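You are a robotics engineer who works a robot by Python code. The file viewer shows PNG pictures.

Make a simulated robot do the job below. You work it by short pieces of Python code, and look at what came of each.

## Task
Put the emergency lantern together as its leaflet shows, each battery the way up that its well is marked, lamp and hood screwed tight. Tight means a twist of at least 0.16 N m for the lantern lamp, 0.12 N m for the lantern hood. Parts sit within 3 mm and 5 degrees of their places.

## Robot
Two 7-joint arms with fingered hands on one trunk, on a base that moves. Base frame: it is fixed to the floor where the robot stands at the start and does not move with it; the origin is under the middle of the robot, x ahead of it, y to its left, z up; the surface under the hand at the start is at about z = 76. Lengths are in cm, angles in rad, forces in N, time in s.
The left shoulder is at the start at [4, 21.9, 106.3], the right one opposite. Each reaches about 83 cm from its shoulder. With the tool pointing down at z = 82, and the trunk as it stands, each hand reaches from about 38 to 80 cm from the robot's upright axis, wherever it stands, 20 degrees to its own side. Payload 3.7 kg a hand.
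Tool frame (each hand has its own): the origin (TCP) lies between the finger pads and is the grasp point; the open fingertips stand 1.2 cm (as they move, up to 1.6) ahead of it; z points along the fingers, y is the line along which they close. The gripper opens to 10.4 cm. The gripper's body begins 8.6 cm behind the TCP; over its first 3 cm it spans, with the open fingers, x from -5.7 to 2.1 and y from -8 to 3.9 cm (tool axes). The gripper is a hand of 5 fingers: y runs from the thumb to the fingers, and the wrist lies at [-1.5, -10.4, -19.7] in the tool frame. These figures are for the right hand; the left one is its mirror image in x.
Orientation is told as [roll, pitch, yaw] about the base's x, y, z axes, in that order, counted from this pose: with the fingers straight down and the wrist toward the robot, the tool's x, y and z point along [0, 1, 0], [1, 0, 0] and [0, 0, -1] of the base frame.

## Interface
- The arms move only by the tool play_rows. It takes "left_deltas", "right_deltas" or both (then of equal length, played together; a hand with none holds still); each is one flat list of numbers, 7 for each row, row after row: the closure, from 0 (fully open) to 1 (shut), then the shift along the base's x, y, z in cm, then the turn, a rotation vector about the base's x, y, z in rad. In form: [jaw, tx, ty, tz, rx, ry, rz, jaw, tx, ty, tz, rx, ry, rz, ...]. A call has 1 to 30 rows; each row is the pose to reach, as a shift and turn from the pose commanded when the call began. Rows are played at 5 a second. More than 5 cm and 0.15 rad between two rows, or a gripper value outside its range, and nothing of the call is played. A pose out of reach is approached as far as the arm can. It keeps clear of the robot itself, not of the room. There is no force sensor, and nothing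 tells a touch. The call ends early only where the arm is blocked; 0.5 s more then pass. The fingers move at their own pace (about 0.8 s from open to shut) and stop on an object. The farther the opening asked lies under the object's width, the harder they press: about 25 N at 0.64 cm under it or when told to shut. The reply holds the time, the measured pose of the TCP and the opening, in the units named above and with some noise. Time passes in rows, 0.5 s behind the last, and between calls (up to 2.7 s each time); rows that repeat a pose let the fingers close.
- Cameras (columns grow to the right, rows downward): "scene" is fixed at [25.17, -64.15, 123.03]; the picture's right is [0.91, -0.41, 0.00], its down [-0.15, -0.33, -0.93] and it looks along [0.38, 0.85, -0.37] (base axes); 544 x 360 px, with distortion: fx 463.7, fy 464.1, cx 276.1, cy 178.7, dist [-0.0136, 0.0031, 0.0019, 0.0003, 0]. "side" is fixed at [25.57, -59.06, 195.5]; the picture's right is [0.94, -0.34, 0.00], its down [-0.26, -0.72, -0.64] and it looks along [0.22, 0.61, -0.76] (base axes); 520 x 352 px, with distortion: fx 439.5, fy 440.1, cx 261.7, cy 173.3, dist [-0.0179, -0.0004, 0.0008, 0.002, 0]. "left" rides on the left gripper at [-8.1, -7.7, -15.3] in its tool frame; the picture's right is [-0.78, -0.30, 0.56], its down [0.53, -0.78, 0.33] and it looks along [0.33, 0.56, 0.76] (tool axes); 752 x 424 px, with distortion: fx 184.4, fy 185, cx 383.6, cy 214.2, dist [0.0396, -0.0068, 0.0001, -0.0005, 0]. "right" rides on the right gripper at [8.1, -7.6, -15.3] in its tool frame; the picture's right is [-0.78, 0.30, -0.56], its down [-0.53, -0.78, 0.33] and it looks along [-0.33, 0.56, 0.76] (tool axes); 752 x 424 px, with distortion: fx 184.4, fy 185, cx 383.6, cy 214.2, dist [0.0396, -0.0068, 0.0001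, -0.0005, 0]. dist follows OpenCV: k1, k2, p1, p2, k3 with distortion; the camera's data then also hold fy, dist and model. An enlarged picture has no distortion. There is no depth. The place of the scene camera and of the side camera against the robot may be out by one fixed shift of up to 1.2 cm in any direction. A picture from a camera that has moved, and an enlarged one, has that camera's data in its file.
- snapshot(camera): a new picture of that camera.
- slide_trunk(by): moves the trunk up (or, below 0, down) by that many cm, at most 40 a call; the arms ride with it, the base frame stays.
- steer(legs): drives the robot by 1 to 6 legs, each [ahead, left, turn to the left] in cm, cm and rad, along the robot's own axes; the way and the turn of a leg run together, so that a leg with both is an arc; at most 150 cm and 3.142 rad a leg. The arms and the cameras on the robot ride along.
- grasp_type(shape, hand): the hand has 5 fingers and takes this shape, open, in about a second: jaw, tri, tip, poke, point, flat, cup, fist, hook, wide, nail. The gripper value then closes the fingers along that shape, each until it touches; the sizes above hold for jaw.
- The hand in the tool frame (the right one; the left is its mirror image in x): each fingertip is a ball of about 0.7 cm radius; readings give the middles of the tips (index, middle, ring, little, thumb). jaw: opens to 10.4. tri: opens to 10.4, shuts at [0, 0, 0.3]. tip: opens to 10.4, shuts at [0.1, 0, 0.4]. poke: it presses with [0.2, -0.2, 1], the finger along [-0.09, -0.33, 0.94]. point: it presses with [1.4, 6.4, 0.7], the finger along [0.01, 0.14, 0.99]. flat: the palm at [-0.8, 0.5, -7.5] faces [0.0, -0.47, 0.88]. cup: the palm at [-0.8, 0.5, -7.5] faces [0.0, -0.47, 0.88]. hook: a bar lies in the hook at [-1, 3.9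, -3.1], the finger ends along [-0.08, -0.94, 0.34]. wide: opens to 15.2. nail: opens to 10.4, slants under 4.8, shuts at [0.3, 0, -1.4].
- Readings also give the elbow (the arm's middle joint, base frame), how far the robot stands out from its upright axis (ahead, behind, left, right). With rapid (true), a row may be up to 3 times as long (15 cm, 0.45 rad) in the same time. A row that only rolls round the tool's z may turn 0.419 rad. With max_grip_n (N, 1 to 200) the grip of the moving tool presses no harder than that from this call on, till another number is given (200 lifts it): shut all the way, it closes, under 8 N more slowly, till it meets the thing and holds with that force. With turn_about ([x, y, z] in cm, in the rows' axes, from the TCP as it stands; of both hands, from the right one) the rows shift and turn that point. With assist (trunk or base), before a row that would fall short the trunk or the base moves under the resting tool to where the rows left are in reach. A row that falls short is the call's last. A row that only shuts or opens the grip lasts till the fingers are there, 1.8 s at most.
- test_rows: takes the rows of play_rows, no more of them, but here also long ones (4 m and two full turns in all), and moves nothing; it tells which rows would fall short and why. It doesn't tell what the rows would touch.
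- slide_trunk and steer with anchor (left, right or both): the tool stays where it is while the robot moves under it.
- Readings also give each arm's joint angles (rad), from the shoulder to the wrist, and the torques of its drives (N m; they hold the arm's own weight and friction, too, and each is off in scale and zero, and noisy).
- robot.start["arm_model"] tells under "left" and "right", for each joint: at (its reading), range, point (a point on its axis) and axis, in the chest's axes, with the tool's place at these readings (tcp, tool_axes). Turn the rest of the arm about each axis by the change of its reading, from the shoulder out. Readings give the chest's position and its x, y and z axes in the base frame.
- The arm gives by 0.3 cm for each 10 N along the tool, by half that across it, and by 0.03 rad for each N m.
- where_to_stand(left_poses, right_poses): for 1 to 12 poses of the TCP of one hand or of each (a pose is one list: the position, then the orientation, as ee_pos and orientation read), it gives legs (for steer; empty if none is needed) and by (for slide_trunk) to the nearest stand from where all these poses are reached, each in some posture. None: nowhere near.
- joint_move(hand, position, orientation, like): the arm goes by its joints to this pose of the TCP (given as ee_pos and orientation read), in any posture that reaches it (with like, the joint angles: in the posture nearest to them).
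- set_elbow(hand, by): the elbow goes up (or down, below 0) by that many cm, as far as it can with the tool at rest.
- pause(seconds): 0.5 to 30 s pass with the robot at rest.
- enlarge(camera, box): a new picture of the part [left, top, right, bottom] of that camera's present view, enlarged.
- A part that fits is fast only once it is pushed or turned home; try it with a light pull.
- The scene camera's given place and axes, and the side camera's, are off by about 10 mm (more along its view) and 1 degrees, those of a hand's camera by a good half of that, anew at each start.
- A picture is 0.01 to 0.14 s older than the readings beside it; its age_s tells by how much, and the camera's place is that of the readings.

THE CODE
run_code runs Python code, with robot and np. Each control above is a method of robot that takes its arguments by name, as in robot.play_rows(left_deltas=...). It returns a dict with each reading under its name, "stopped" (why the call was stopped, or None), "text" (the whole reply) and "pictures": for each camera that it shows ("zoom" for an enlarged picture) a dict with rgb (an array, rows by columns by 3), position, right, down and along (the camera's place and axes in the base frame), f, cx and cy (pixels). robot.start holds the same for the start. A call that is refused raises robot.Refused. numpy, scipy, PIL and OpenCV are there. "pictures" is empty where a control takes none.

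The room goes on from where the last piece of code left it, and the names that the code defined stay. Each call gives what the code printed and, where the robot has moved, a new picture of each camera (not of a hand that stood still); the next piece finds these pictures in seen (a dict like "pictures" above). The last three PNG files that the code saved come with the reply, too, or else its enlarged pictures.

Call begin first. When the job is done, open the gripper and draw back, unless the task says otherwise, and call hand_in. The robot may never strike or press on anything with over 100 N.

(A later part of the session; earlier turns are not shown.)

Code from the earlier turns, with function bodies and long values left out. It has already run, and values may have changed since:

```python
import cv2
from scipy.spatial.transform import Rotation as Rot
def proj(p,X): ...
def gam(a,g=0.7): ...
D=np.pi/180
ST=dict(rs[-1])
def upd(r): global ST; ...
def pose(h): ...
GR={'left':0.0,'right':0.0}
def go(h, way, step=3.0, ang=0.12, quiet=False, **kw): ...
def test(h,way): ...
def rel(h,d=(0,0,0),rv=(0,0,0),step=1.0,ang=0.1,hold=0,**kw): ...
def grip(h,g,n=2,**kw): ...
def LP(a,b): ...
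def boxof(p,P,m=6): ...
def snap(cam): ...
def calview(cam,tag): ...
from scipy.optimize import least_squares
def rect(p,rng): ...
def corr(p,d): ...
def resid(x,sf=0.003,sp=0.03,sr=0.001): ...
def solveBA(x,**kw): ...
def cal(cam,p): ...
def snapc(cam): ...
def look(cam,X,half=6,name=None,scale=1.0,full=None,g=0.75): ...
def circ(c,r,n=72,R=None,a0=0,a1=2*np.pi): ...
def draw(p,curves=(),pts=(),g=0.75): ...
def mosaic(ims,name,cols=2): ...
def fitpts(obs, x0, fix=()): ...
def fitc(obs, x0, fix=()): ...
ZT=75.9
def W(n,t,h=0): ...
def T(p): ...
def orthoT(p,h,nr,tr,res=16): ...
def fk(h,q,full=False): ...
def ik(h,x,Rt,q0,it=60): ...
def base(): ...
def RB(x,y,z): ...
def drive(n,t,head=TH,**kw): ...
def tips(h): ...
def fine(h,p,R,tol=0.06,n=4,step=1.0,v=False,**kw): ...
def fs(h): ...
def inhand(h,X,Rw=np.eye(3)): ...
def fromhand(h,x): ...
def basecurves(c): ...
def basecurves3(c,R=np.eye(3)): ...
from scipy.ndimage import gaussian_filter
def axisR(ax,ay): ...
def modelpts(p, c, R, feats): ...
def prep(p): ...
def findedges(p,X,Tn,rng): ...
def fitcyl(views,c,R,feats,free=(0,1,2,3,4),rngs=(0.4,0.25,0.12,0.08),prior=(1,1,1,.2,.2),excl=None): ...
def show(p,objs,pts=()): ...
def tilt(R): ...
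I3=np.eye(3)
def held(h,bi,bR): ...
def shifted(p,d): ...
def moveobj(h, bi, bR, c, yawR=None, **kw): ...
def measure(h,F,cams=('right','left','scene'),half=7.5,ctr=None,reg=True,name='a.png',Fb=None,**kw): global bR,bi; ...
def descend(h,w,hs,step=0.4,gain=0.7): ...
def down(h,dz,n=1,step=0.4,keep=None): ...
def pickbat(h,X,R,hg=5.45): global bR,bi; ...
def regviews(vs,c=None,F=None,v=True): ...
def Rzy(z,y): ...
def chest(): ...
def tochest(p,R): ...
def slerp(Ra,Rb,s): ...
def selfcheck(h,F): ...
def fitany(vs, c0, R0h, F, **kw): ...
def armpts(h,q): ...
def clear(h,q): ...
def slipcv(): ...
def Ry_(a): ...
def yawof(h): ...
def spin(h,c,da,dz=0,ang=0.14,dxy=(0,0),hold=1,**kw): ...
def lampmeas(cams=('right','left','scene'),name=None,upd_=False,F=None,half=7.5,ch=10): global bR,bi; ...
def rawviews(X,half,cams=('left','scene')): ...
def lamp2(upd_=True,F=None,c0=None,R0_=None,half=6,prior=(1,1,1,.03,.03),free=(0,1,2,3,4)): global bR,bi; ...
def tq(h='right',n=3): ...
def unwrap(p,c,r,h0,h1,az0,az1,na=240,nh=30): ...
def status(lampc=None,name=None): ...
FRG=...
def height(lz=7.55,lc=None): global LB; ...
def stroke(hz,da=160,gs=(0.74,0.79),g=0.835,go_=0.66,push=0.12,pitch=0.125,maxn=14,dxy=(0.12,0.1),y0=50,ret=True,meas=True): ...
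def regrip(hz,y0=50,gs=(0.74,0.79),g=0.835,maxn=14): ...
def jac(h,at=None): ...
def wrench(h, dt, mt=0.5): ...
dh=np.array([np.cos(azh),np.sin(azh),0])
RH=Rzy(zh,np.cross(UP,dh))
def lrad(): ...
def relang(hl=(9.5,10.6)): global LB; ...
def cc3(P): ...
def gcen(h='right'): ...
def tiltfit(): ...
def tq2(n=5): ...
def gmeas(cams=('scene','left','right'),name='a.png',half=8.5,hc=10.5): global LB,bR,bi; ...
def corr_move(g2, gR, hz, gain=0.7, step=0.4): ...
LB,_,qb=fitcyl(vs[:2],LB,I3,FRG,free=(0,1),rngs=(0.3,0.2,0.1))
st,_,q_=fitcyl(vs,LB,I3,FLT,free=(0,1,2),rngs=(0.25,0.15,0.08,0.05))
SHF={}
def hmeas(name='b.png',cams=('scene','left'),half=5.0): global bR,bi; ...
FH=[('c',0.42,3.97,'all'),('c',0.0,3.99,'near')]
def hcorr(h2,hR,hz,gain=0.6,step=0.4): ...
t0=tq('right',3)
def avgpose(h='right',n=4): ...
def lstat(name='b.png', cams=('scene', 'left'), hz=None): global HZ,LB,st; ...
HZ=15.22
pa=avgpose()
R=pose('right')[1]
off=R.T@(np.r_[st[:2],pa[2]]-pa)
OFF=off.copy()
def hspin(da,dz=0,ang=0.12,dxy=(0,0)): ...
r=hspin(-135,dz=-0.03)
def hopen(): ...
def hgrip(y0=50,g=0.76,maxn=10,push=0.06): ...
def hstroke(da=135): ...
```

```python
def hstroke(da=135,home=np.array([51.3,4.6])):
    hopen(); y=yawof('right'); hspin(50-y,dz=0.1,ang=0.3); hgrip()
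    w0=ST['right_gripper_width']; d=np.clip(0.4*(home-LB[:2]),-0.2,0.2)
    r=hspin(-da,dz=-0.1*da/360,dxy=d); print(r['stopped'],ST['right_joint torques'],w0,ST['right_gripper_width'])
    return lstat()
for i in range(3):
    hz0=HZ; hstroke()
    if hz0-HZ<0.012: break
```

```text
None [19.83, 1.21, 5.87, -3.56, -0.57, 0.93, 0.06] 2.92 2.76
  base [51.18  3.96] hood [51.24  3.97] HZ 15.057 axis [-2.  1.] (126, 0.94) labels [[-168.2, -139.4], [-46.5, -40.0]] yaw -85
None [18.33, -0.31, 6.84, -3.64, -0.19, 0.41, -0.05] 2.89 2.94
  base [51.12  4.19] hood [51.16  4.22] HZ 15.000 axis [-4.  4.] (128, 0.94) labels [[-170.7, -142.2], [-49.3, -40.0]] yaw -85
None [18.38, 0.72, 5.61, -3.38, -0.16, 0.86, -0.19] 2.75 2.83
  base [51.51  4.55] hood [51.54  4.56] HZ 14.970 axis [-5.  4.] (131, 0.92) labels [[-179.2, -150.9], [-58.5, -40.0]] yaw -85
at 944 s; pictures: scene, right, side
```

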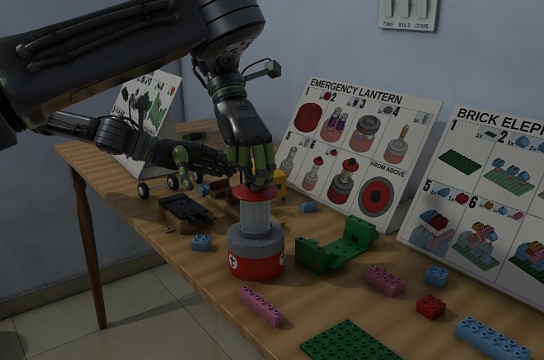

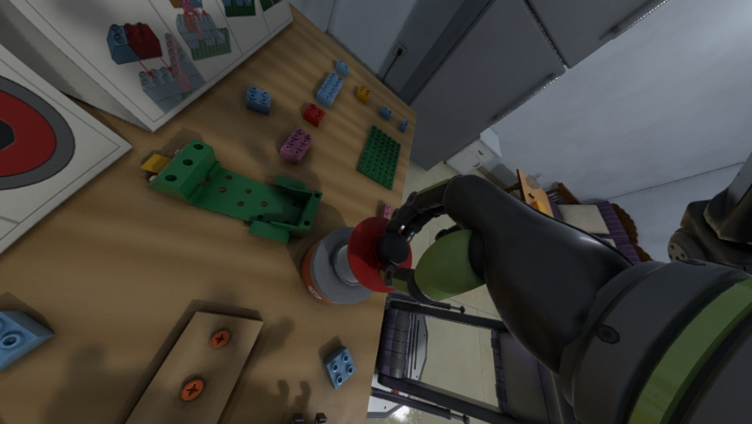

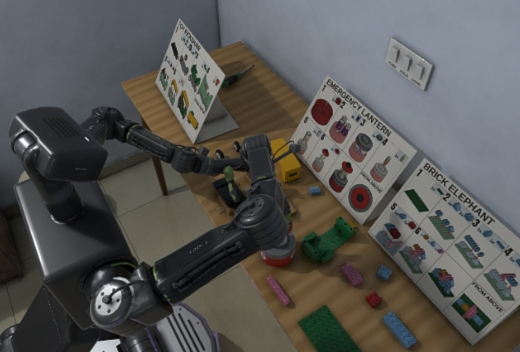

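```python
def labaz():
    v=shifted(look('scene',LB+[0,0,4],6.5,scale=1.5),SHF['scene'])
    im,az=unwrap(v,LB,5.2,1.0,4.5,-183,-37,584)
    m=((im[...,2]>0.55*im[...,0])&(im[...,1]>0.6*im[...,0])&(im[...,1]>25)); col=m.sum(0)>1
    e=np.diff(np.r_[0,col.astype(int),0]); segs=[(az[a],az[b-1]) for a,b in zip(np.where(e>0)[0],np.where(e<0)[0]) if az[b-1]-az[a]>6]
    best=None
    for a,b in segs:
        c=(a+b)/2 if b-a>26 else (a+14.4 if abs(a+110)<abs(b+110) else b-14.4)
        if best is None or abs(c+110)<abs(best+110): best=c
    return best
L0=labaz(); print(L0)
for i in range(3):
    hz0=HZ; hstroke(); L1=labaz(); dl=(L1-L0+100)%120-100; print('   base turned',dl); L0=L1
    if abs(dl)>16 or hz0-HZ<0.008: break
```

```text
-164.84391080617496
None [17.55, -0.49, 6.09, -3.43, 0.19, 0.61, -0.25] 2.65 2.65
  base [51.49  4.54] hood [51.52  4.55] HZ 14.932 axis [-6.  7.] (131, 0.93) labels [[-179.5, -151.2], [-58.5, -40.0]] yaw -85
   base turned -0.25042881646655246
None [19.58, 0.76, 6.47, -3.72, -0.17, 0.78, -0.12] 3.04 2.81
  base [51.43  4.47] hood [51.46  4.49] HZ 14.887 axis [-5.  3.] (129, 0.91) labels [[-180.0, -152.2], [-59.8, -40.0]] yaw -85
   base turned -1.0017152658662098
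None [17.44, -0.37, 6.15, -3.16, 0.45, 0.61, -0.23] 2.65 2.72
  base [51.42  4.48] hood [51.44  4.48] HZ 14.847 axis [-4.  5.] (130, 0.94) labels [[-180.0, -152.5], [-60.0, -40.0]] yaw -85
   base turned 0.0
at 991 s; pictures: scene, side
```

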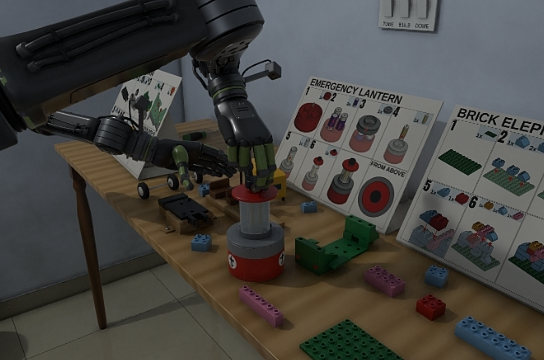

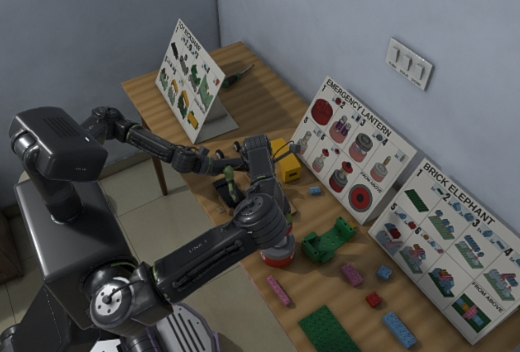

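```python
for i in range(3):
    hz0=HZ; hstroke(); L1=labaz(); dl=(L1-L0+100)%120-100; print('   base turned',dl); L0=L1
    if abs(dl)>16 or hz0-HZ<0.008: break
a=look('scene',LB+[0,0,10],10,name='a.png',scale=1.5)
```

```text
None [18.15, 0.69, 5.91, -3.9, -0.48, 0.48, -0.01] 2.81 2.71
  base [51.06  4.82] hood [51.08  4.77] HZ 14.832 axis [-3.  6.] (131, 0.93) labels [[-83.6, -54.0]] yaw -85
   base turned -22.457975986277887
at 1007 s; pictures: scene, right, side, a.png
```

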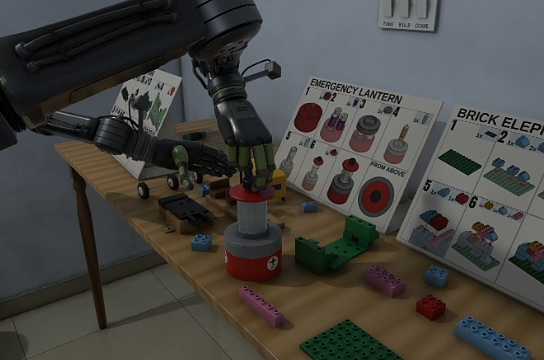

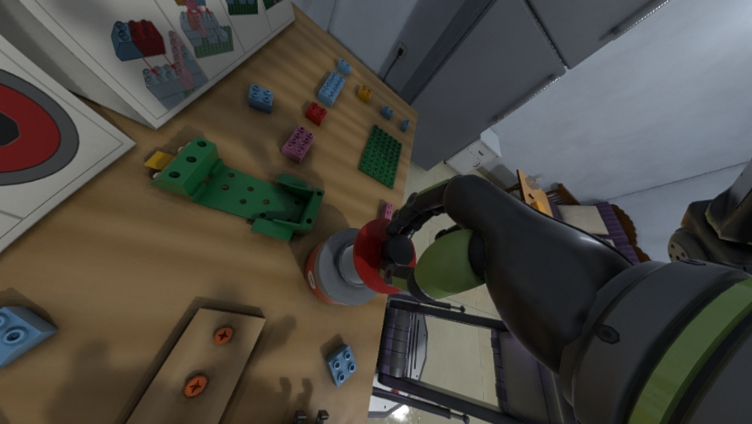

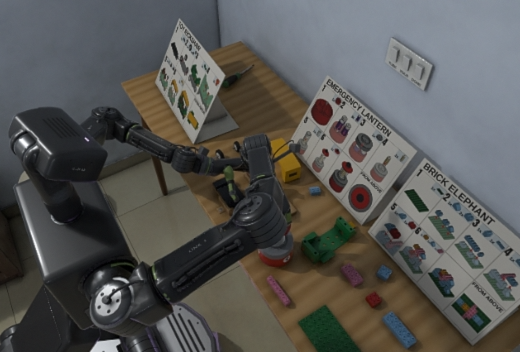

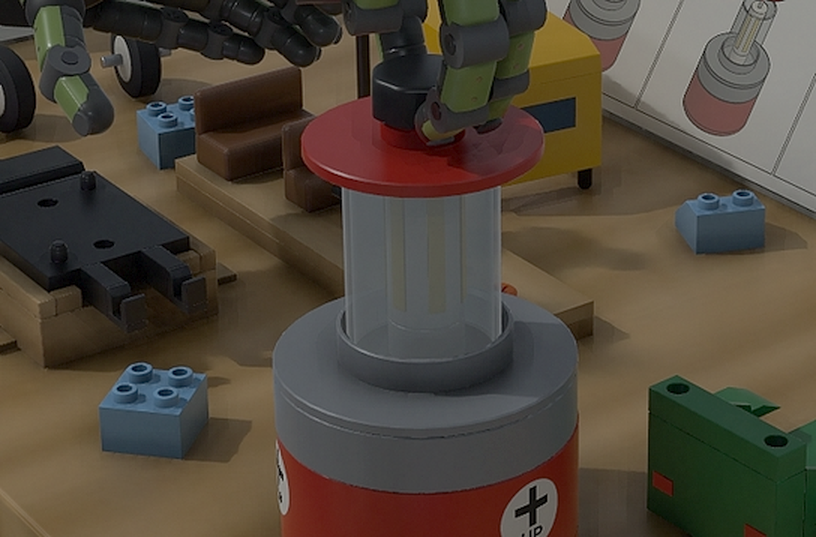

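```python
hopen(); y=yawof('right'); hspin(50-y,dz=0.15,ang=0.3); lstat(name=None)
perp=np.array([-dh[1],dh[0],0]); print(perp,GR)
TH2=LB+[0,0,4.3]-0.2*dh-0.1*perp
way=[(TH2-dh*9+[0,0,7],RH),(TH2-dh*6+[0,0,4],RH),(TH2-dh*4+[0,0,1.0],RH),(TH2-dh*1.5+[0,0,0.2],RH)]
print(test('left',way)[:60]); go('left',way,step=1.5)
print(tips('left')-LB)
a=look('scene',LB+[0,0,8],13,name='a.png',scale=1.5)
b=look('right',LB+[0,0,8],12,name='b.png')
```

```text
base [51.1   4.86] hood [51.09  4.78] HZ 14.866 axis [-7.  6.] (128, 0.96) labels [[-83.8, -54.5]] yaw 50
[0.85 0.53 0.  ] {'left': 0.17, 'right': 0.59}
every row is in reach
left fingertips at the last pose, as n
left pos [50.2, 6.13, 80.57] rpy [-59.9   0.2  32. ] w 12.63 q [ 0.72  0.42 -1.37  1.85 -0.23 -0.91  2.42] elb [17.55, 41.34, 89.99]
[[ 4.93  4.98  5.33]
 [ 4.75  5.73  3.91]
 [ 4.15  6.72  2.7 ]
 [ 2.41  8.53  2.33]
 [-7.05 -2.19  4.86]]
at 1016 s; pictures: scene, right, left, side, a.png, b.png
```

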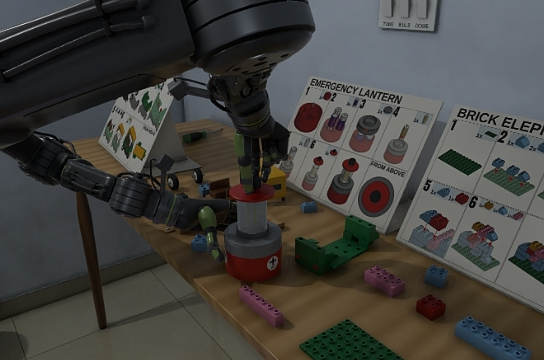

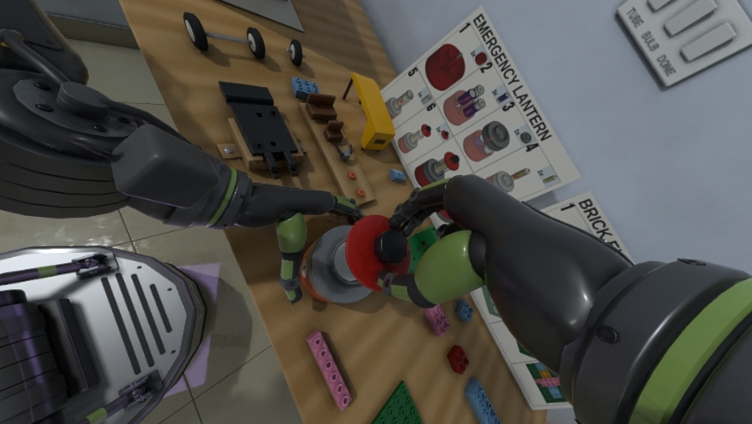

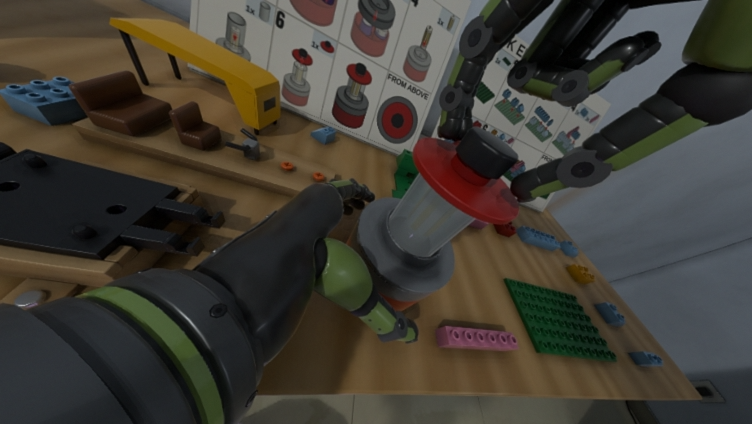

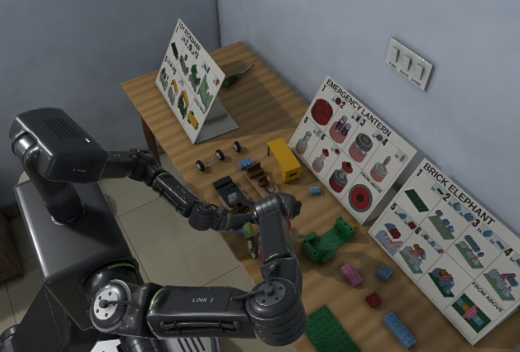

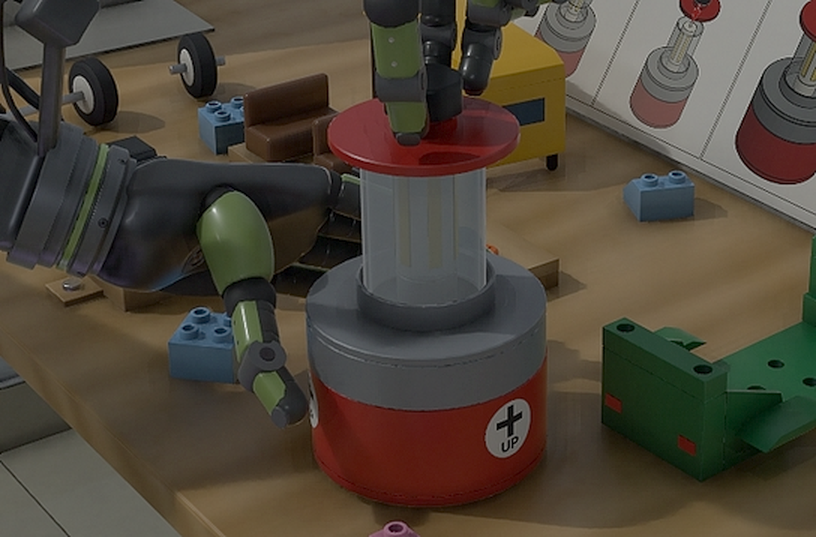

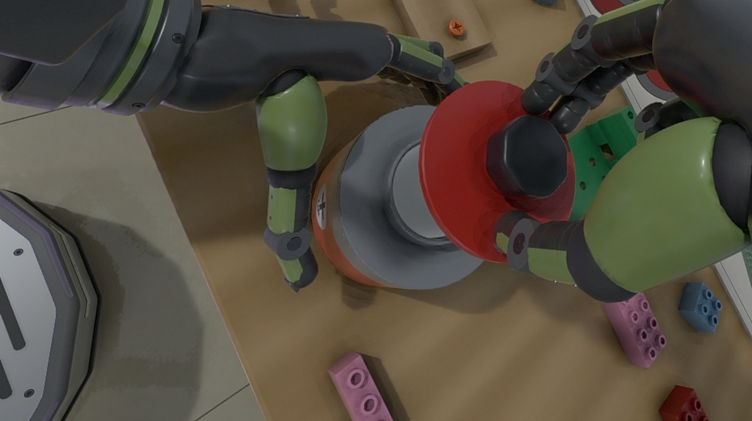

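```python
fine('left',TH2,RH,n=2,tol=0.12,step=0.6)
print(pose('left')[0]-TH2)
for g in (0.24,0.28,0.31,0.34): grip('left',g,n=1,max_grip_n=14); print(g,ST['left_gripper_width'])
grip('left',0.375,n=3,max_grip_n=14); print(ST['left_gripper_width'])
tl=tips('left')-LB; print(np.c_[np.hypot(tl[:,0],tl[:,1]),np.degrees(np.arctan2(tl[:,1],tl[:,0])),tl[:,2]])
lstat(cams=('scene',),name=None)
a=look('scene',LB+[0,0,8],13,name='a.png',scale=1.5)
kb=look('right',np.r_[st[:2],st[2]+HZ+2.0],2.8,name='b.png',g=0.6)
```

```text
[ 0.11 -0.07  0.  ]
0.24 11.64
0.28 10.72
0.31 10.69
0.34 10.56
10.43
[[   6.07   29.1     4.78]
 [   5.72   35.48    3.19]
 [   5.61   47.27    1.94]
 [   6.7    67.1     1.52]
 [   6.28 -148.87    4.2 ]]
  base [51.12  4.57] hood [51.05  4.33] HZ 14.899 axis [-7.  1.] (64, 0.92) labels [[-180.0, -161.5], [-83.6, -54.0]] yaw 50
at 1022 s; pictures: scene, left, side, a.png, b.png
```

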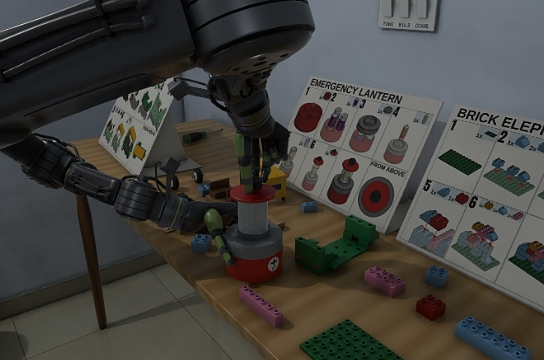

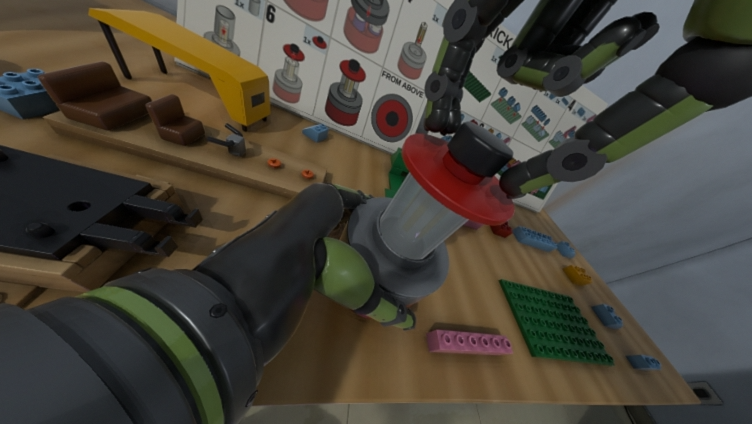

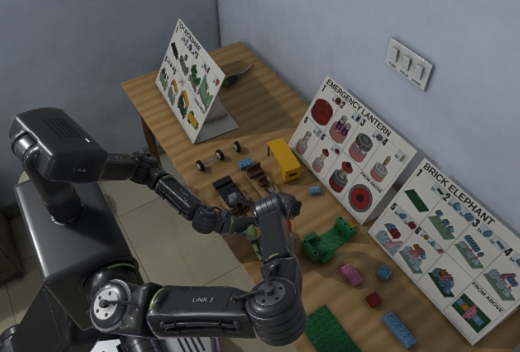

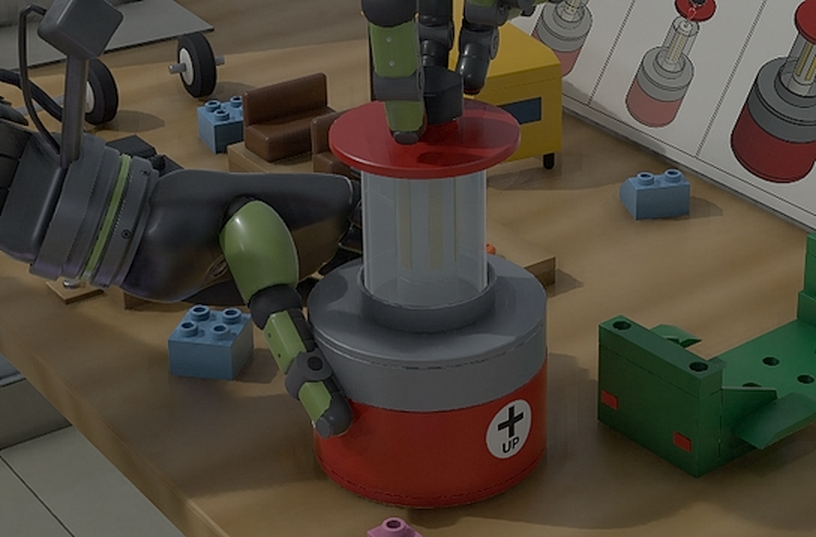

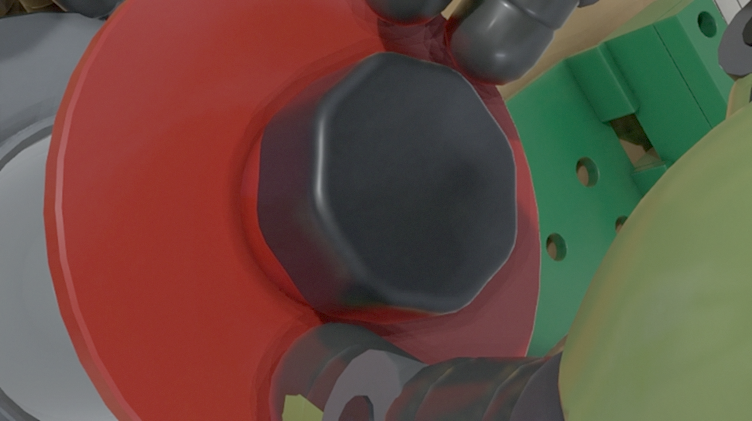

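```python
from scipy.spatial import ConvexHull
def octpts(c,ph,rv=1.68):
    a=(ph+45*np.arange(8))*D; P=np.c_[rv*np.cos(a),rv*np.sin(a),np.zeros(8)]
    return np.vstack([P+c+[0,0,1.32],P+c+[0,0,2.6]])
def polyd(uv,pts):
    H=ConvexHull(uv); return (pts@H.equations[:,:2].T+H.equations[:,2]).max(1)
def knob(cam='right',p=None):
    c=np.r_[st[:2],st[2]+14.84]
    p=p or look(cam,c+[0,0,2.0],2.8)
    im=gaussian_filter(p['rgb'].astype(float),(1,1,0)); red=(im[...,0]>1.55*im[...,1]+3)
    e=red&~cv2.erode(red.astype(np.uint8),np.ones((3,3),np.uint8)).astype(bool)
    E=np.argwhere(e)[:,::-1].astype(float); sc=np.linalg.norm(np.diff(proj(p,[c+[0,0,2],c+[0,0,2]+np.array(p['right'])]),axis=0))
    best=None
    E=E[np.abs(polyd(proj(p,octpts(c,0)),E))<0.55*sc]
    for ph in (0,15,30):
        f=lambda x:polyd(proj(p,octpts(c+[x[0],x[1],0],x[2]*10,x[3])),E)/sc
        s=least_squares(f,[0,0,ph/10,1.68],loss='cauchy',f_scale=0.08); s=least_squares(f,s.x,loss='cauchy',f_scale=0.015)
        if best is None or s.cost<best.cost: best=s
    x=best.x; ph=x[2]*10%45
    return ph,c+[x[0],x[1],0],x[3],np.mean(np.abs(best.fun)<0.03),draw(p,[octpts(c+[x[0],x[1],0],ph,x[3])])
def strips():
    q=shifted(look('scene',LB+[0,0,11],3.2,scale=1.5),SHF['scene'])
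    g2,_,q_=fitcyl([q],LB,I3,[('s',9,13,2.63),('c',8.43,3.0,'near')],free=(0,1),rngs=(0.25,0.1),prior=(.2,.2,1,1,1))
    ringc,_,_=fitcyl([q],LB,I3,[('s',7.4,8.3,3.0),('c',8.43,3.0,'near'),('c',7.26,3.0,'near')],free=(0,1),rngs=(0.25,0.1),prior=(.2,.2,1,1,1))
    o=q['position']-LB; a0=np.degrees(np.arctan2(o[1],o[0]))
    im2,az2=unwrap(q,ringc,1.35,9.7,12.0,a0-62,a0+62,496)
    y=(1-im2[...,2]/(0.5*(im2[...,0]+im2[...,1])+1)).mean(0); y=gaussian_filter(y,2); y=(y>0.5*(y.max()+y.min())).astype(float)
    e=np.diff(y); up=az2[1:][e>0]; dn=az2[1:][e<0]; cs_=[(u+dn[dn>u][0])/2 for u in up if (dn>u).any() and dn[dn>u][0]-u>15]
    return cs_,a0
def angles(name=None):
    global LB
    v=shifted(look('scene',LB+[0,0,5],6.5,scale=1.5),SHF['scene'])
    LB,_,qb=fitcyl([v],LB,I3,FRG,free=(0,1),rngs=(0.4,0.2,0.1,0.05))
    im,az=unwrap(v,LB,5.2,1.0,4.5,-140,-40,400)
    m=((im[...,2]>0.55*im[...,0])&(im[...,1]>0.6*im[...,0])&(im[...,1]>25)); idx=np.where(m.sum(0)>1)[0]; lab=(az[idx[0]]+az[idx[-1]])/2
    ph,kc,rv,ql,img=knob(); cs_,a0=strips()
    print('  base',LB[:2],'label %.1f (%.1f wide)'%(lab,az[idx[-1]]-az[idx[0]]),'knob %.1f (r %.2f q %.2f)'%(ph,rv,ql),kc[:2],'HOOD rel %.1f'%((ph-lab)%45),'LAMP rel',np.round((np.array(cs_)-lab)%60,1),'yaw %.1f'%yawof('right'))
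    if name: mosaic([img],name)
    return lab,ph,kc
r=angles('a.png'); r=angles()
```

```text
base [51.13  4.54] label -68.8 (29.6 wide) knob 1.5 (r 1.64 q 0.25) [51.5  4.5] HOOD rel 25.4 LAMP rel [34.4 35.1] yaw 49.7
  base [51.12  4.54] label -68.8 (29.6 wide) knob 1.8 (r 1.64 q 0.25) [51.51  4.5 ] HOOD rel 25.6 LAMP rel [34.8 35.3] yaw 49.7
at 1022 s; pictures: a.png
```

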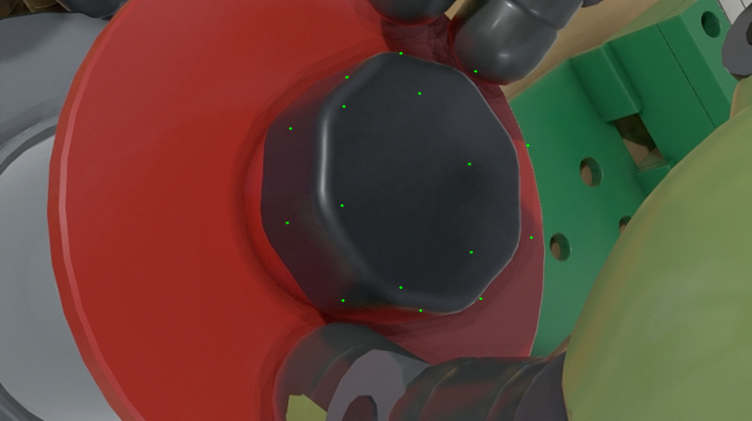

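```python
def knob(cam='right',p=None):
    c=np.r_[st[:2],st[2]+14.84]
    p=p or look(cam,c+[0,0,2.0],2.8)
    im=gam(p['rgb'],0.6).astype(float); d=gaussian_filter(im[...,0]-0.5*(im[...,1]+im[...,2]),1.2)
    gy,gx=np.gradient(d); sc=np.linalg.norm(np.diff(proj(p,[c+[0,0,2],c+[0,0,2]+np.array(p['right'])]),axis=0))
    from scipy.ndimage import map_coordinates
    def score(x,GX,GY):
        uv=proj(p,octpts(c+[x[0],x[1],0],x[2]*20,x[3])); H=ConvexHull(uv); V=uv[H.vertices]; s=0;L=0
        for a,b in zip(V,np.roll(V,-1,0)):
            l=np.linalg.norm(b-a); n=np.array([b[1]-a[1],a[0]-b[0]])/l; t=np.linspace(0.15,0.85,10)[:,None]; P=a+(b-a)*t
            g=map_coordinates(GX,[P[:,1],P[:,0]],order=1)*n[0]+map_coordinates(GY,[P[:,1],P[:,0]],order=1)*n[1]
            s+=l*np.sqrt(np.clip(g,0,None)+0.05).mean(); L+=l
        return -s/L
    from scipy.optimize import minimize
    best=None; G=[(gaussian_filter(gx,s),gaussian_filter(gy,s)) for s in (7,2.5,0.6)]
    for ph in (0,15,30):
        x=np.array([0,0,ph/20,1.68])
        for k,(GX,GY) in enumerate(G):
            h=(0.15,0.05,0.02)[k]
            s=minimize(score,x,args=(GX,GY),method='Nelder-Mead',options=dict(initial_simplex=np.vstack([x,x+np.diag([h,h,2*h,h/3])]),xatol=2e-3,fatol=1e-4,maxfev=250)); x=s.x
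        if best is None or s.fun<best.fun: best=s
    x=best.x; ph=x[2]*20%45
    return ph,c+[x[0],x[1],0],x[3],-best.fun,draw(p,[octpts(c+[x[0],x[1],0],ph,x[3])])
r=angles('a.png'); r=angles()
```

```text
base [51.12  4.54] label -68.8 (29.6 wide) knob 44.4 (r 1.75 q 2.69) [51.2  4.5] HOOD rel 23.2 LAMP rel [34.8 35.2] yaw 49.7
  base [51.12  4.54] label -68.8 (29.6 wide) knob 44.4 (r 1.75 q 2.70) [51.2  4.5] HOOD rel 23.2 LAMP rel [34.4 35.1] yaw 49.7
at 1022 s; pictures: a.png
```

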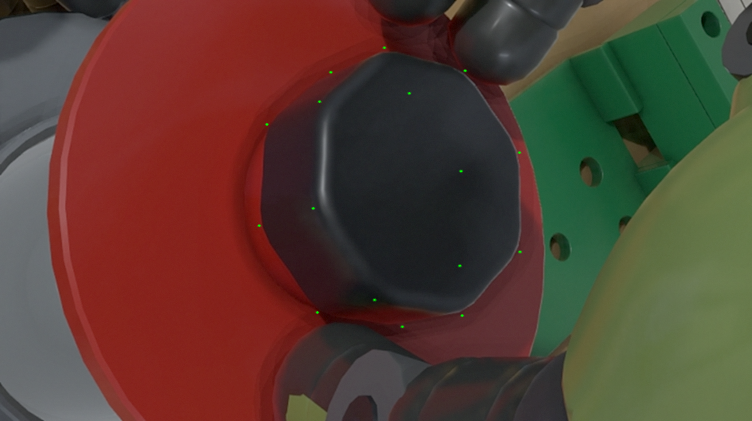

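```python
st=np.r_[r[2][:2]*0.5+LB[:2]*0.5,st[2]]; HZ=14.84
hspin(22-yawof('right'),ang=0.2)
hgrip(y0=22,g=0.76,maxn=16,push=0); grip('right',0.785,n=2,max_grip_n=16)
print(ST['right_gripper_width']); gcen()
A0,B0=tq2(3); r=angles()
for i in range(2):
    hspin(-7,ang=0.04); A1,B1=tq2(3); print('dq',A1-A0,wrench('right',A1-A0)[0],ST['right_gripper_width']); r=angles('a.png')
a=look('scene',LB+[0,0,9],12,name='b.png',scale=1.5)
```

```text
2.92
  grip centre [51.32  3.91] r 2.24 tool off [-0.75  0.15]
  base [51.42  4.17] label -68.4 (29.3 wide) knob 1.3 (r 1.78 q 2.20) [51.52  4.03] HOOD rel 24.7 LAMP rel [34.6 35.3] yaw 22.0
dq [-0.51  0.74 -1.26  0.24  0.41  0.29  0.01] [-0.43 -2.94 -1.05  0.27  0.18  0.08] 2.76
  base [51.41  4.08] label -69.7 (29.3 wide) knob 44.7 (r 1.77 q 2.15) [51.47  3.95] HOOD rel 24.4 LAMP rel [34.5 35.4] yaw 15.1
dq [ 0.05  0.68 -0.75  0.42  0.21  0.2   0.16] [-1.68 -2.73 -0.39  0.44 -0.24 -0.04] 2.68
  base [51.43  3.98] label -71.6 (29.1 wide) knob 43.1 (r 1.77 q 1.90) [51.51  3.8 ] HOOD rel 24.7 LAMP rel [35.3 35.7] yaw 8.4
at 1037 s; pictures: scene, right, left, side, a.png, b.png
```

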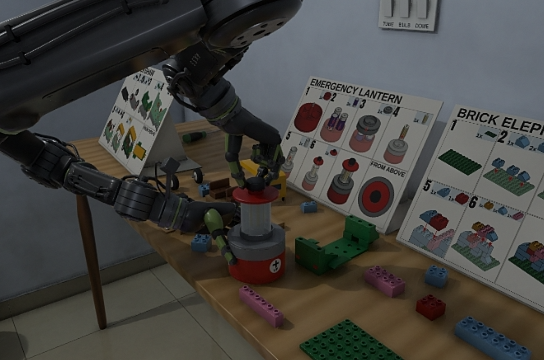

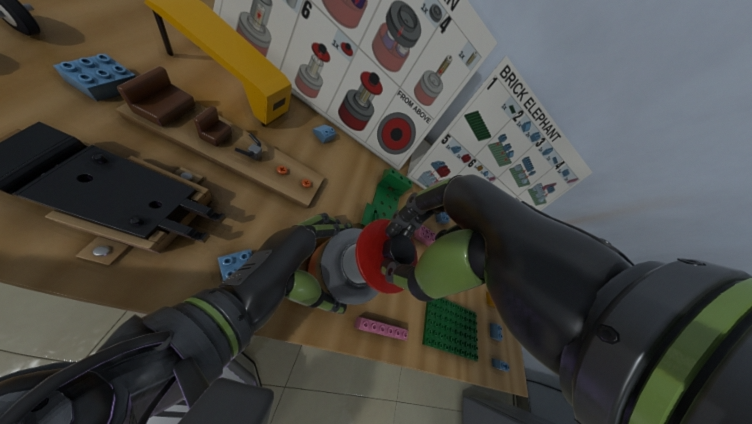

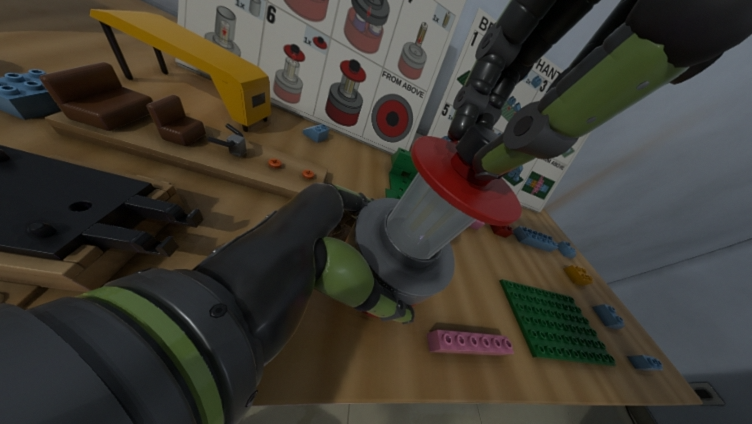

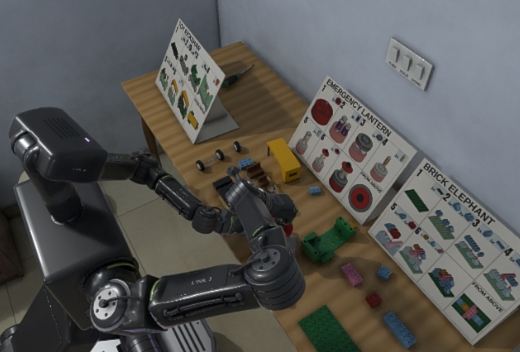

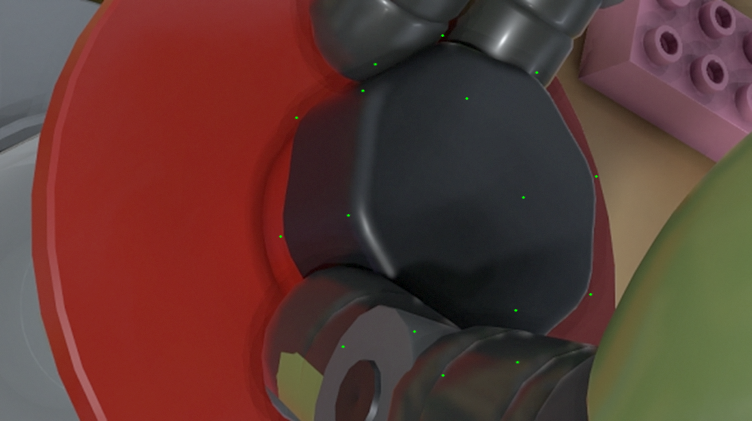

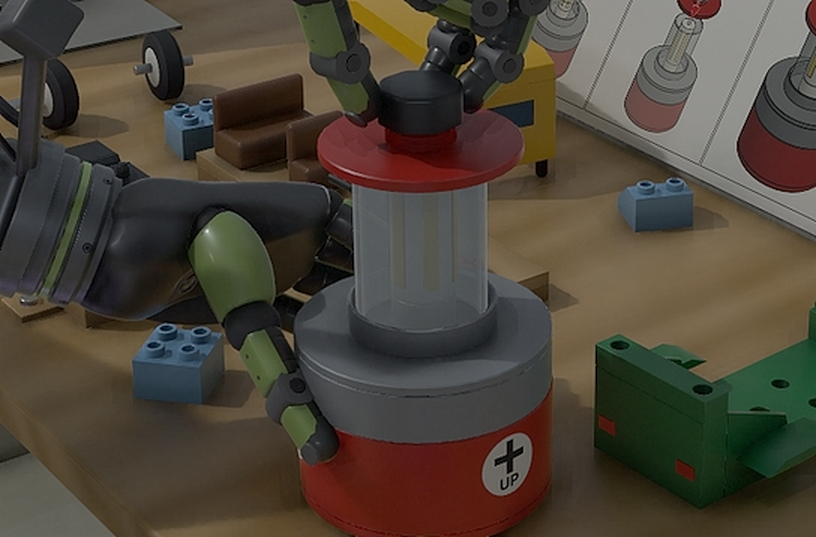

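```python
rel('right',(-0.15,0.3,0),step=0.2,hold=1)
grip('right',0.81,n=3,max_grip_n=30); print(ST['right_gripper_width'])
c=gcen(); A1,B1=tq2(2); print('dq',A1-A0,wrench('right',A1-A0)[0]); r=angles()
for i in range(2):
    spin('right',np.r_[r[2][:2]*0.5+c[:2]*0.5,c[2]],-6,ang=0.04); A1,B1=tq2(3); print('dq',A1-A0,wrench('right',A1-A0)[0],ST['right_gripper_width']); c=gcen(); r=angles('a.png')
a=look('scene',LB+[0,0,9],12,name='b.png',scale=1.5)
```

```text
2.33
  grip centre [51.35  3.84] r 2.05 tool off [-1.04  0.32]
dq [-0.56 -0.28 -0.15  0.9   0.65 -0.   -0.06] [-2.36 -0.49  0.44 -0.13  0.27 -0.03]
  base [51.5   3.87] label -71.0 (29.3 wide) knob 43.8 (r 1.90 q 0.74) [51.87  4.01] HOOD rel 24.7 LAMP rel [36.1 36.4] yaw 8.0
dq [-0.5   0.11 -0.38  0.96  0.64 -0.05 -0.01] [-2.52 -1.65  0.05  0.2   0.17  0.07] 2.27
  grip centre [51.42  3.86] r 1.99 tool off [-1.03  0.38]
  base [51.49  3.68] label -73.0 (29.3 wide) knob 37.9 (r 1.93 q 0.77) [52.1   3.74] HOOD rel 20.9 LAMP rel [35.9 36.2] yaw 2.2
dq [-1.51  0.23 -1.38  1.24  1.1   0.05 -0.07] [-2.57 -2.53 -2.02  0.21  0.37  0.05] 2.15
  grip centre [51.3   4.17] r 1.87 tool off [-0.93  0.29]
  base [51.49  3.7 ] label -73.1 (29.6 wide) knob 22.1 (r 1.85 q 0.73) [51.91  4.23] HOOD rel 5.2 LAMP rel [34.1 34.8] yaw -3.9
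at 1046 s; pictures: scene, right, side, a.png, b.png
```

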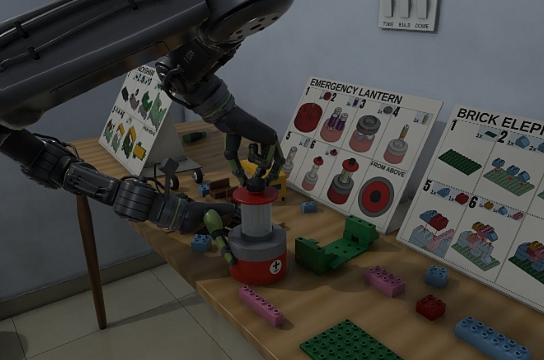

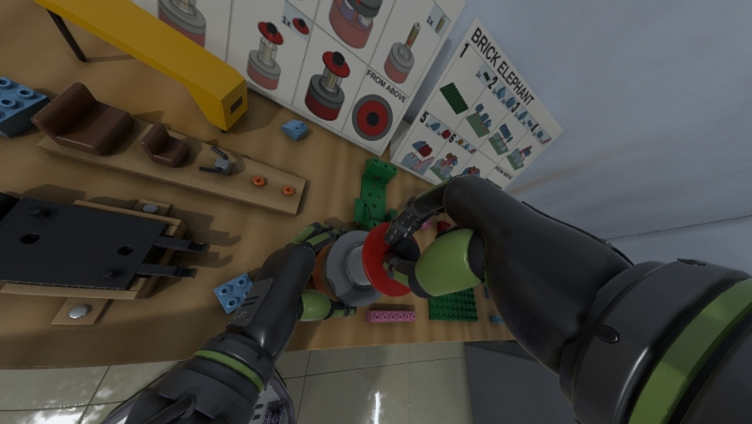

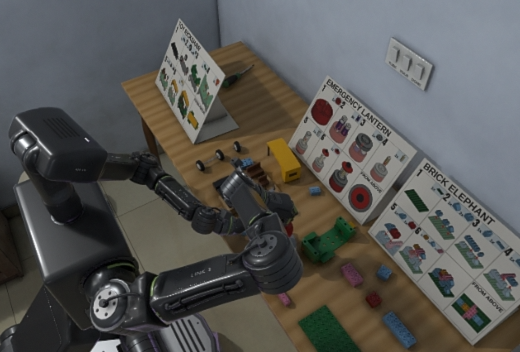

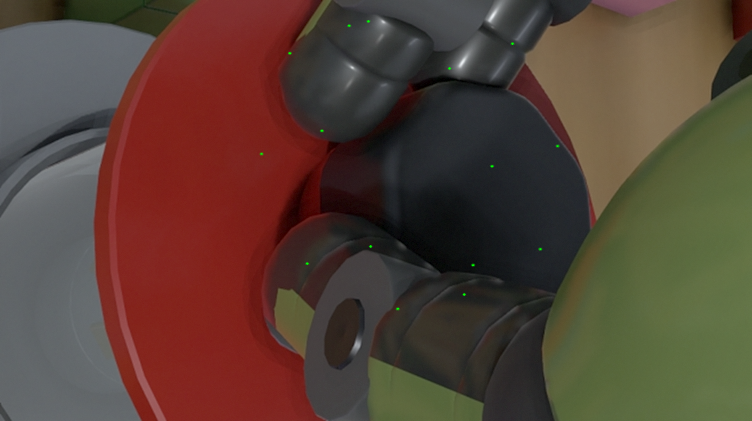

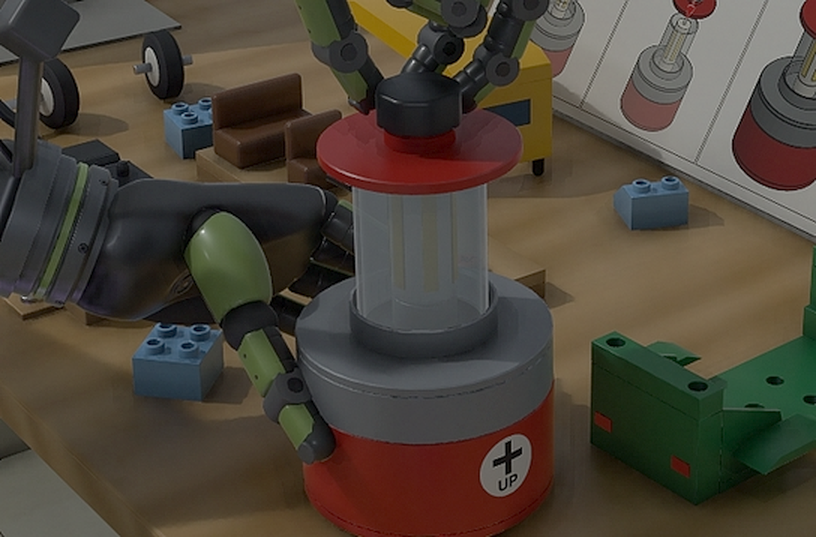

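```python
for g in (0.78,0.74,0.68,0.58): grip('right',g,n=1)
v=shifted(look('scene',LB+[0,0,5],6.5,scale=1.5),SHF['scene']); LB,_,qb=fitcyl([v],LB,I3,FRG,free=(0,1),rngs=(0.4,0.2,0.1,0.05)); print(LB)
rel('right',(0,0,2.0),step=1.0)
st=np.r_[LB[:2],st[2]]
go('right',[(np.r_[LB[:2],ZT+19.3],Ry_(55))],step=1.0)
r=angles('a.png'); r=angles()
tl=tips('left')-LB; print(np.c_[np.hypot(tl[:,0],tl[:,1]),np.degrees(np.arctan2(tl[:,1],tl[:,0])),tl[:,2]],ST['left_gripper_width'])
b=look('right',LB+[0,0,6],13,name='b.png')
```

```text
[51.78  3.48 75.9 ]
right pos [51.95, 3.63, 95.31] rpy [ 0.3  0.1 54.8] w 4.36 q [ 2.02  0.78 -2.05  1.92 -1.57  0.72 -2.71] elb [36.04, -32.39, 121.58]
  base [51.88  3.41] label -74.5 (29.3 wide) knob 39.6 (r 1.75 q 3.03) [51.86  3.44] HOOD rel 24.1 LAMP rel [36.7 36.6] yaw 54.8
  base [51.88  3.41] label -74.6 (29.1 wide) knob 39.4 (r 1.75 q 2.98) [51.86  3.44] HOOD rel 24.0 LAMP rel [36.5 36.3] yaw 54.8
[[   5.84   43.65    4.72]
 [   5.87   51.97    3.31]
 [   5.93   65.1     1.96]
 [   7.48   76.77    1.48]
 [   5.87 -164.82    4.17]] 9.56
at 1052 s; pictures: scene, right, side, a.png, b.png
```

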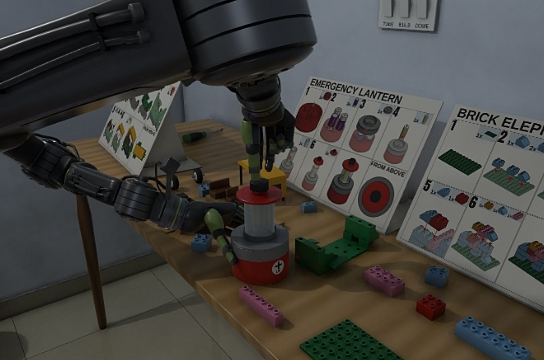

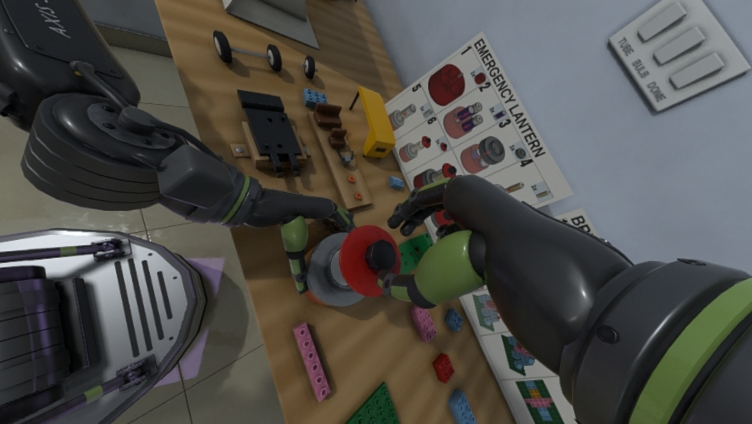

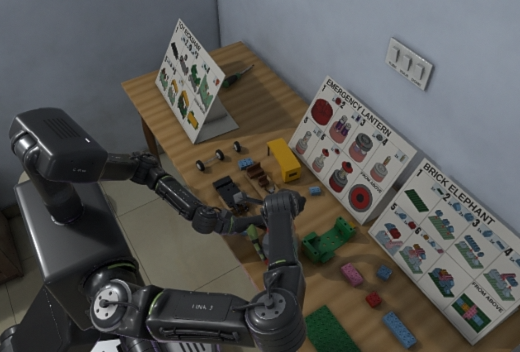

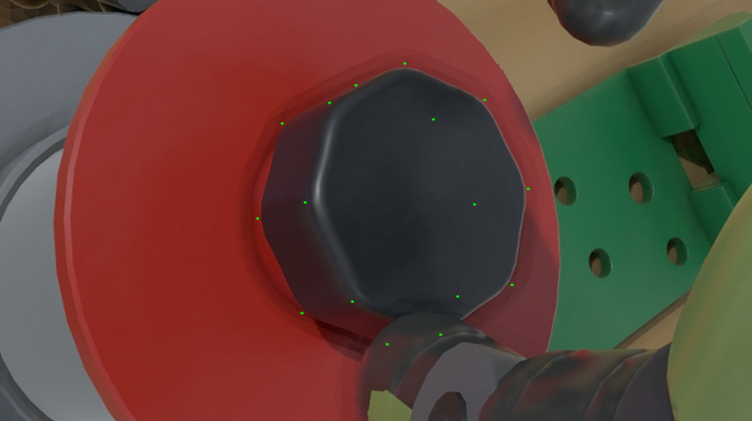

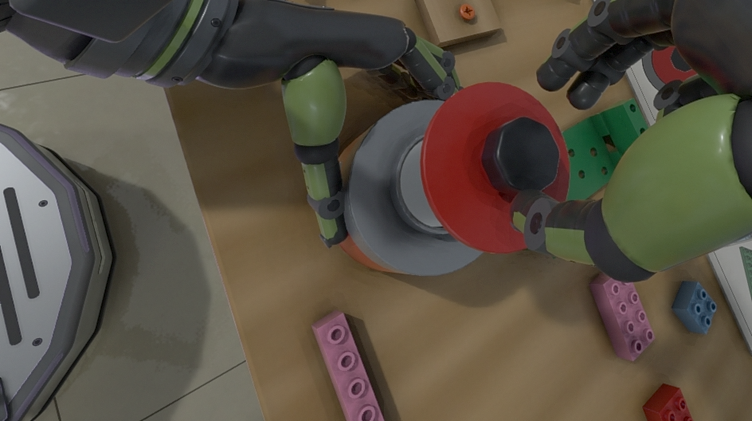

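```python
print(T(LB))
ims=[];VG=[]
for cam in ('scene','side','left'):
    q=look(cam,W(58,-8,3),6,scale=1.3 if cam!='left' else 1); VG.append(q)
    ims.append(draw(q,[np.linspace(W(58.5,-6,0),W(58.5,-6,4),9),np.linspace(W(58.5,-6,0),W(58.5,-17,0),23),circ(LB,5.2,48)]))
mosaic(ims,'a.png')
```

```text
[51.45 -7.45  0.  ]
at 1052 s; pictures: a.png
```

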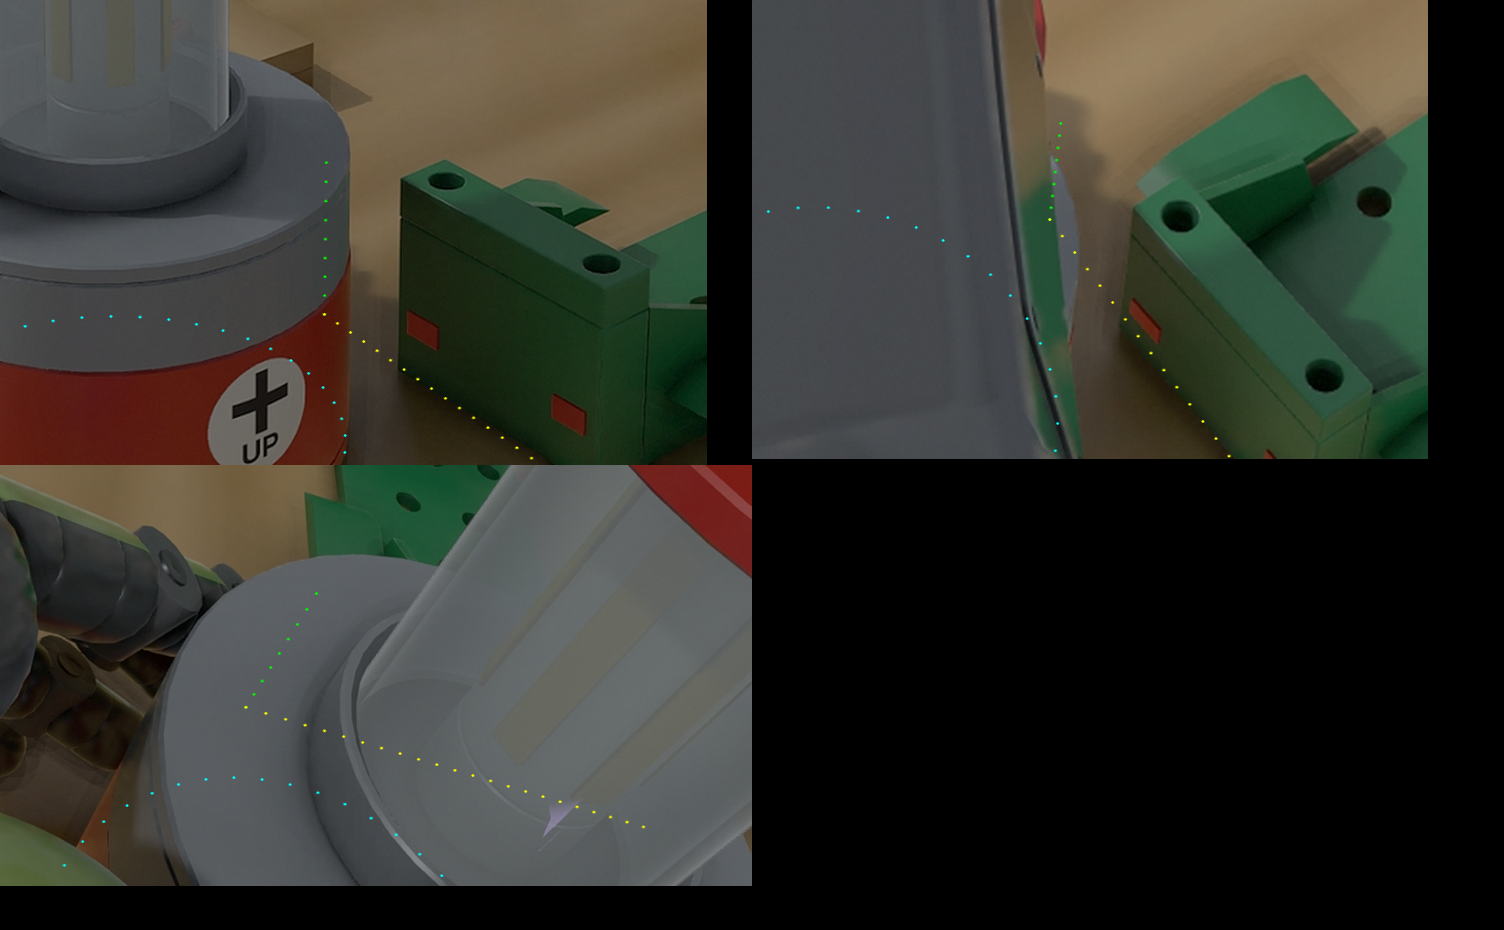

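```python
for g in (0.32,0.26): grip('left',g,n=1)
TH2=LB+[0,0,4.2]+0.55*dh-0.0*perp
print(pose('left')[0]-TH2)
fine('left',TH2,RH,n=2,tol=0.12,step=0.5)
r=angles()
b=look('right',LB+[0,0,6]-dh*3,10,name='b.png')
for g in (0.30,0.33): grip('left',g,n=1,max_grip_n=14); print(g,ST['left_gripper_width'])
grip('left',0.37,n=3,max_grip_n=14); print(ST['left_gripper_width'])
r=angles()
tl=tips('left')-LB; print(np.c_[np.hypot(tl[:,0],tl[:,1]),np.degrees(np.arctan2(tl[:,1],tl[:,0])),tl[:,2]])
a=look('scene',LB+[0,0,8],12,name='a.png',scale=1.5)
c=look('left',LB+[0,0,7]-dh*3,8,name='c.png')
```

```text
[-1.28  1.95  0.18]
  base [52.18  3.06] label -73.8 (29.1 wide) knob 40.0 (r 1.75 q 2.93) [52.13  3.05] HOOD rel 23.8 LAMP rel [33.8 34.9] yaw 54.6
0.3 11.37
0.33 10.89
9.8
  base [52.3   2.95] label -74.3 (29.1 wide) knob 40.0 (r 1.75 q 2.87) [52.22  2.92] HOOD rel 24.3 LAMP rel [34.8] yaw 54.7
[[   5.9    29.26    4.55]
 [   5.65   36.82    3.  ]
 [   5.65   47.47    1.82]
 [   6.63   68.35    1.29]
 [   6.02 -148.4     4.01]]
at 1059 s; pictures: scene, left, side, b.png, a.png, c.png
```

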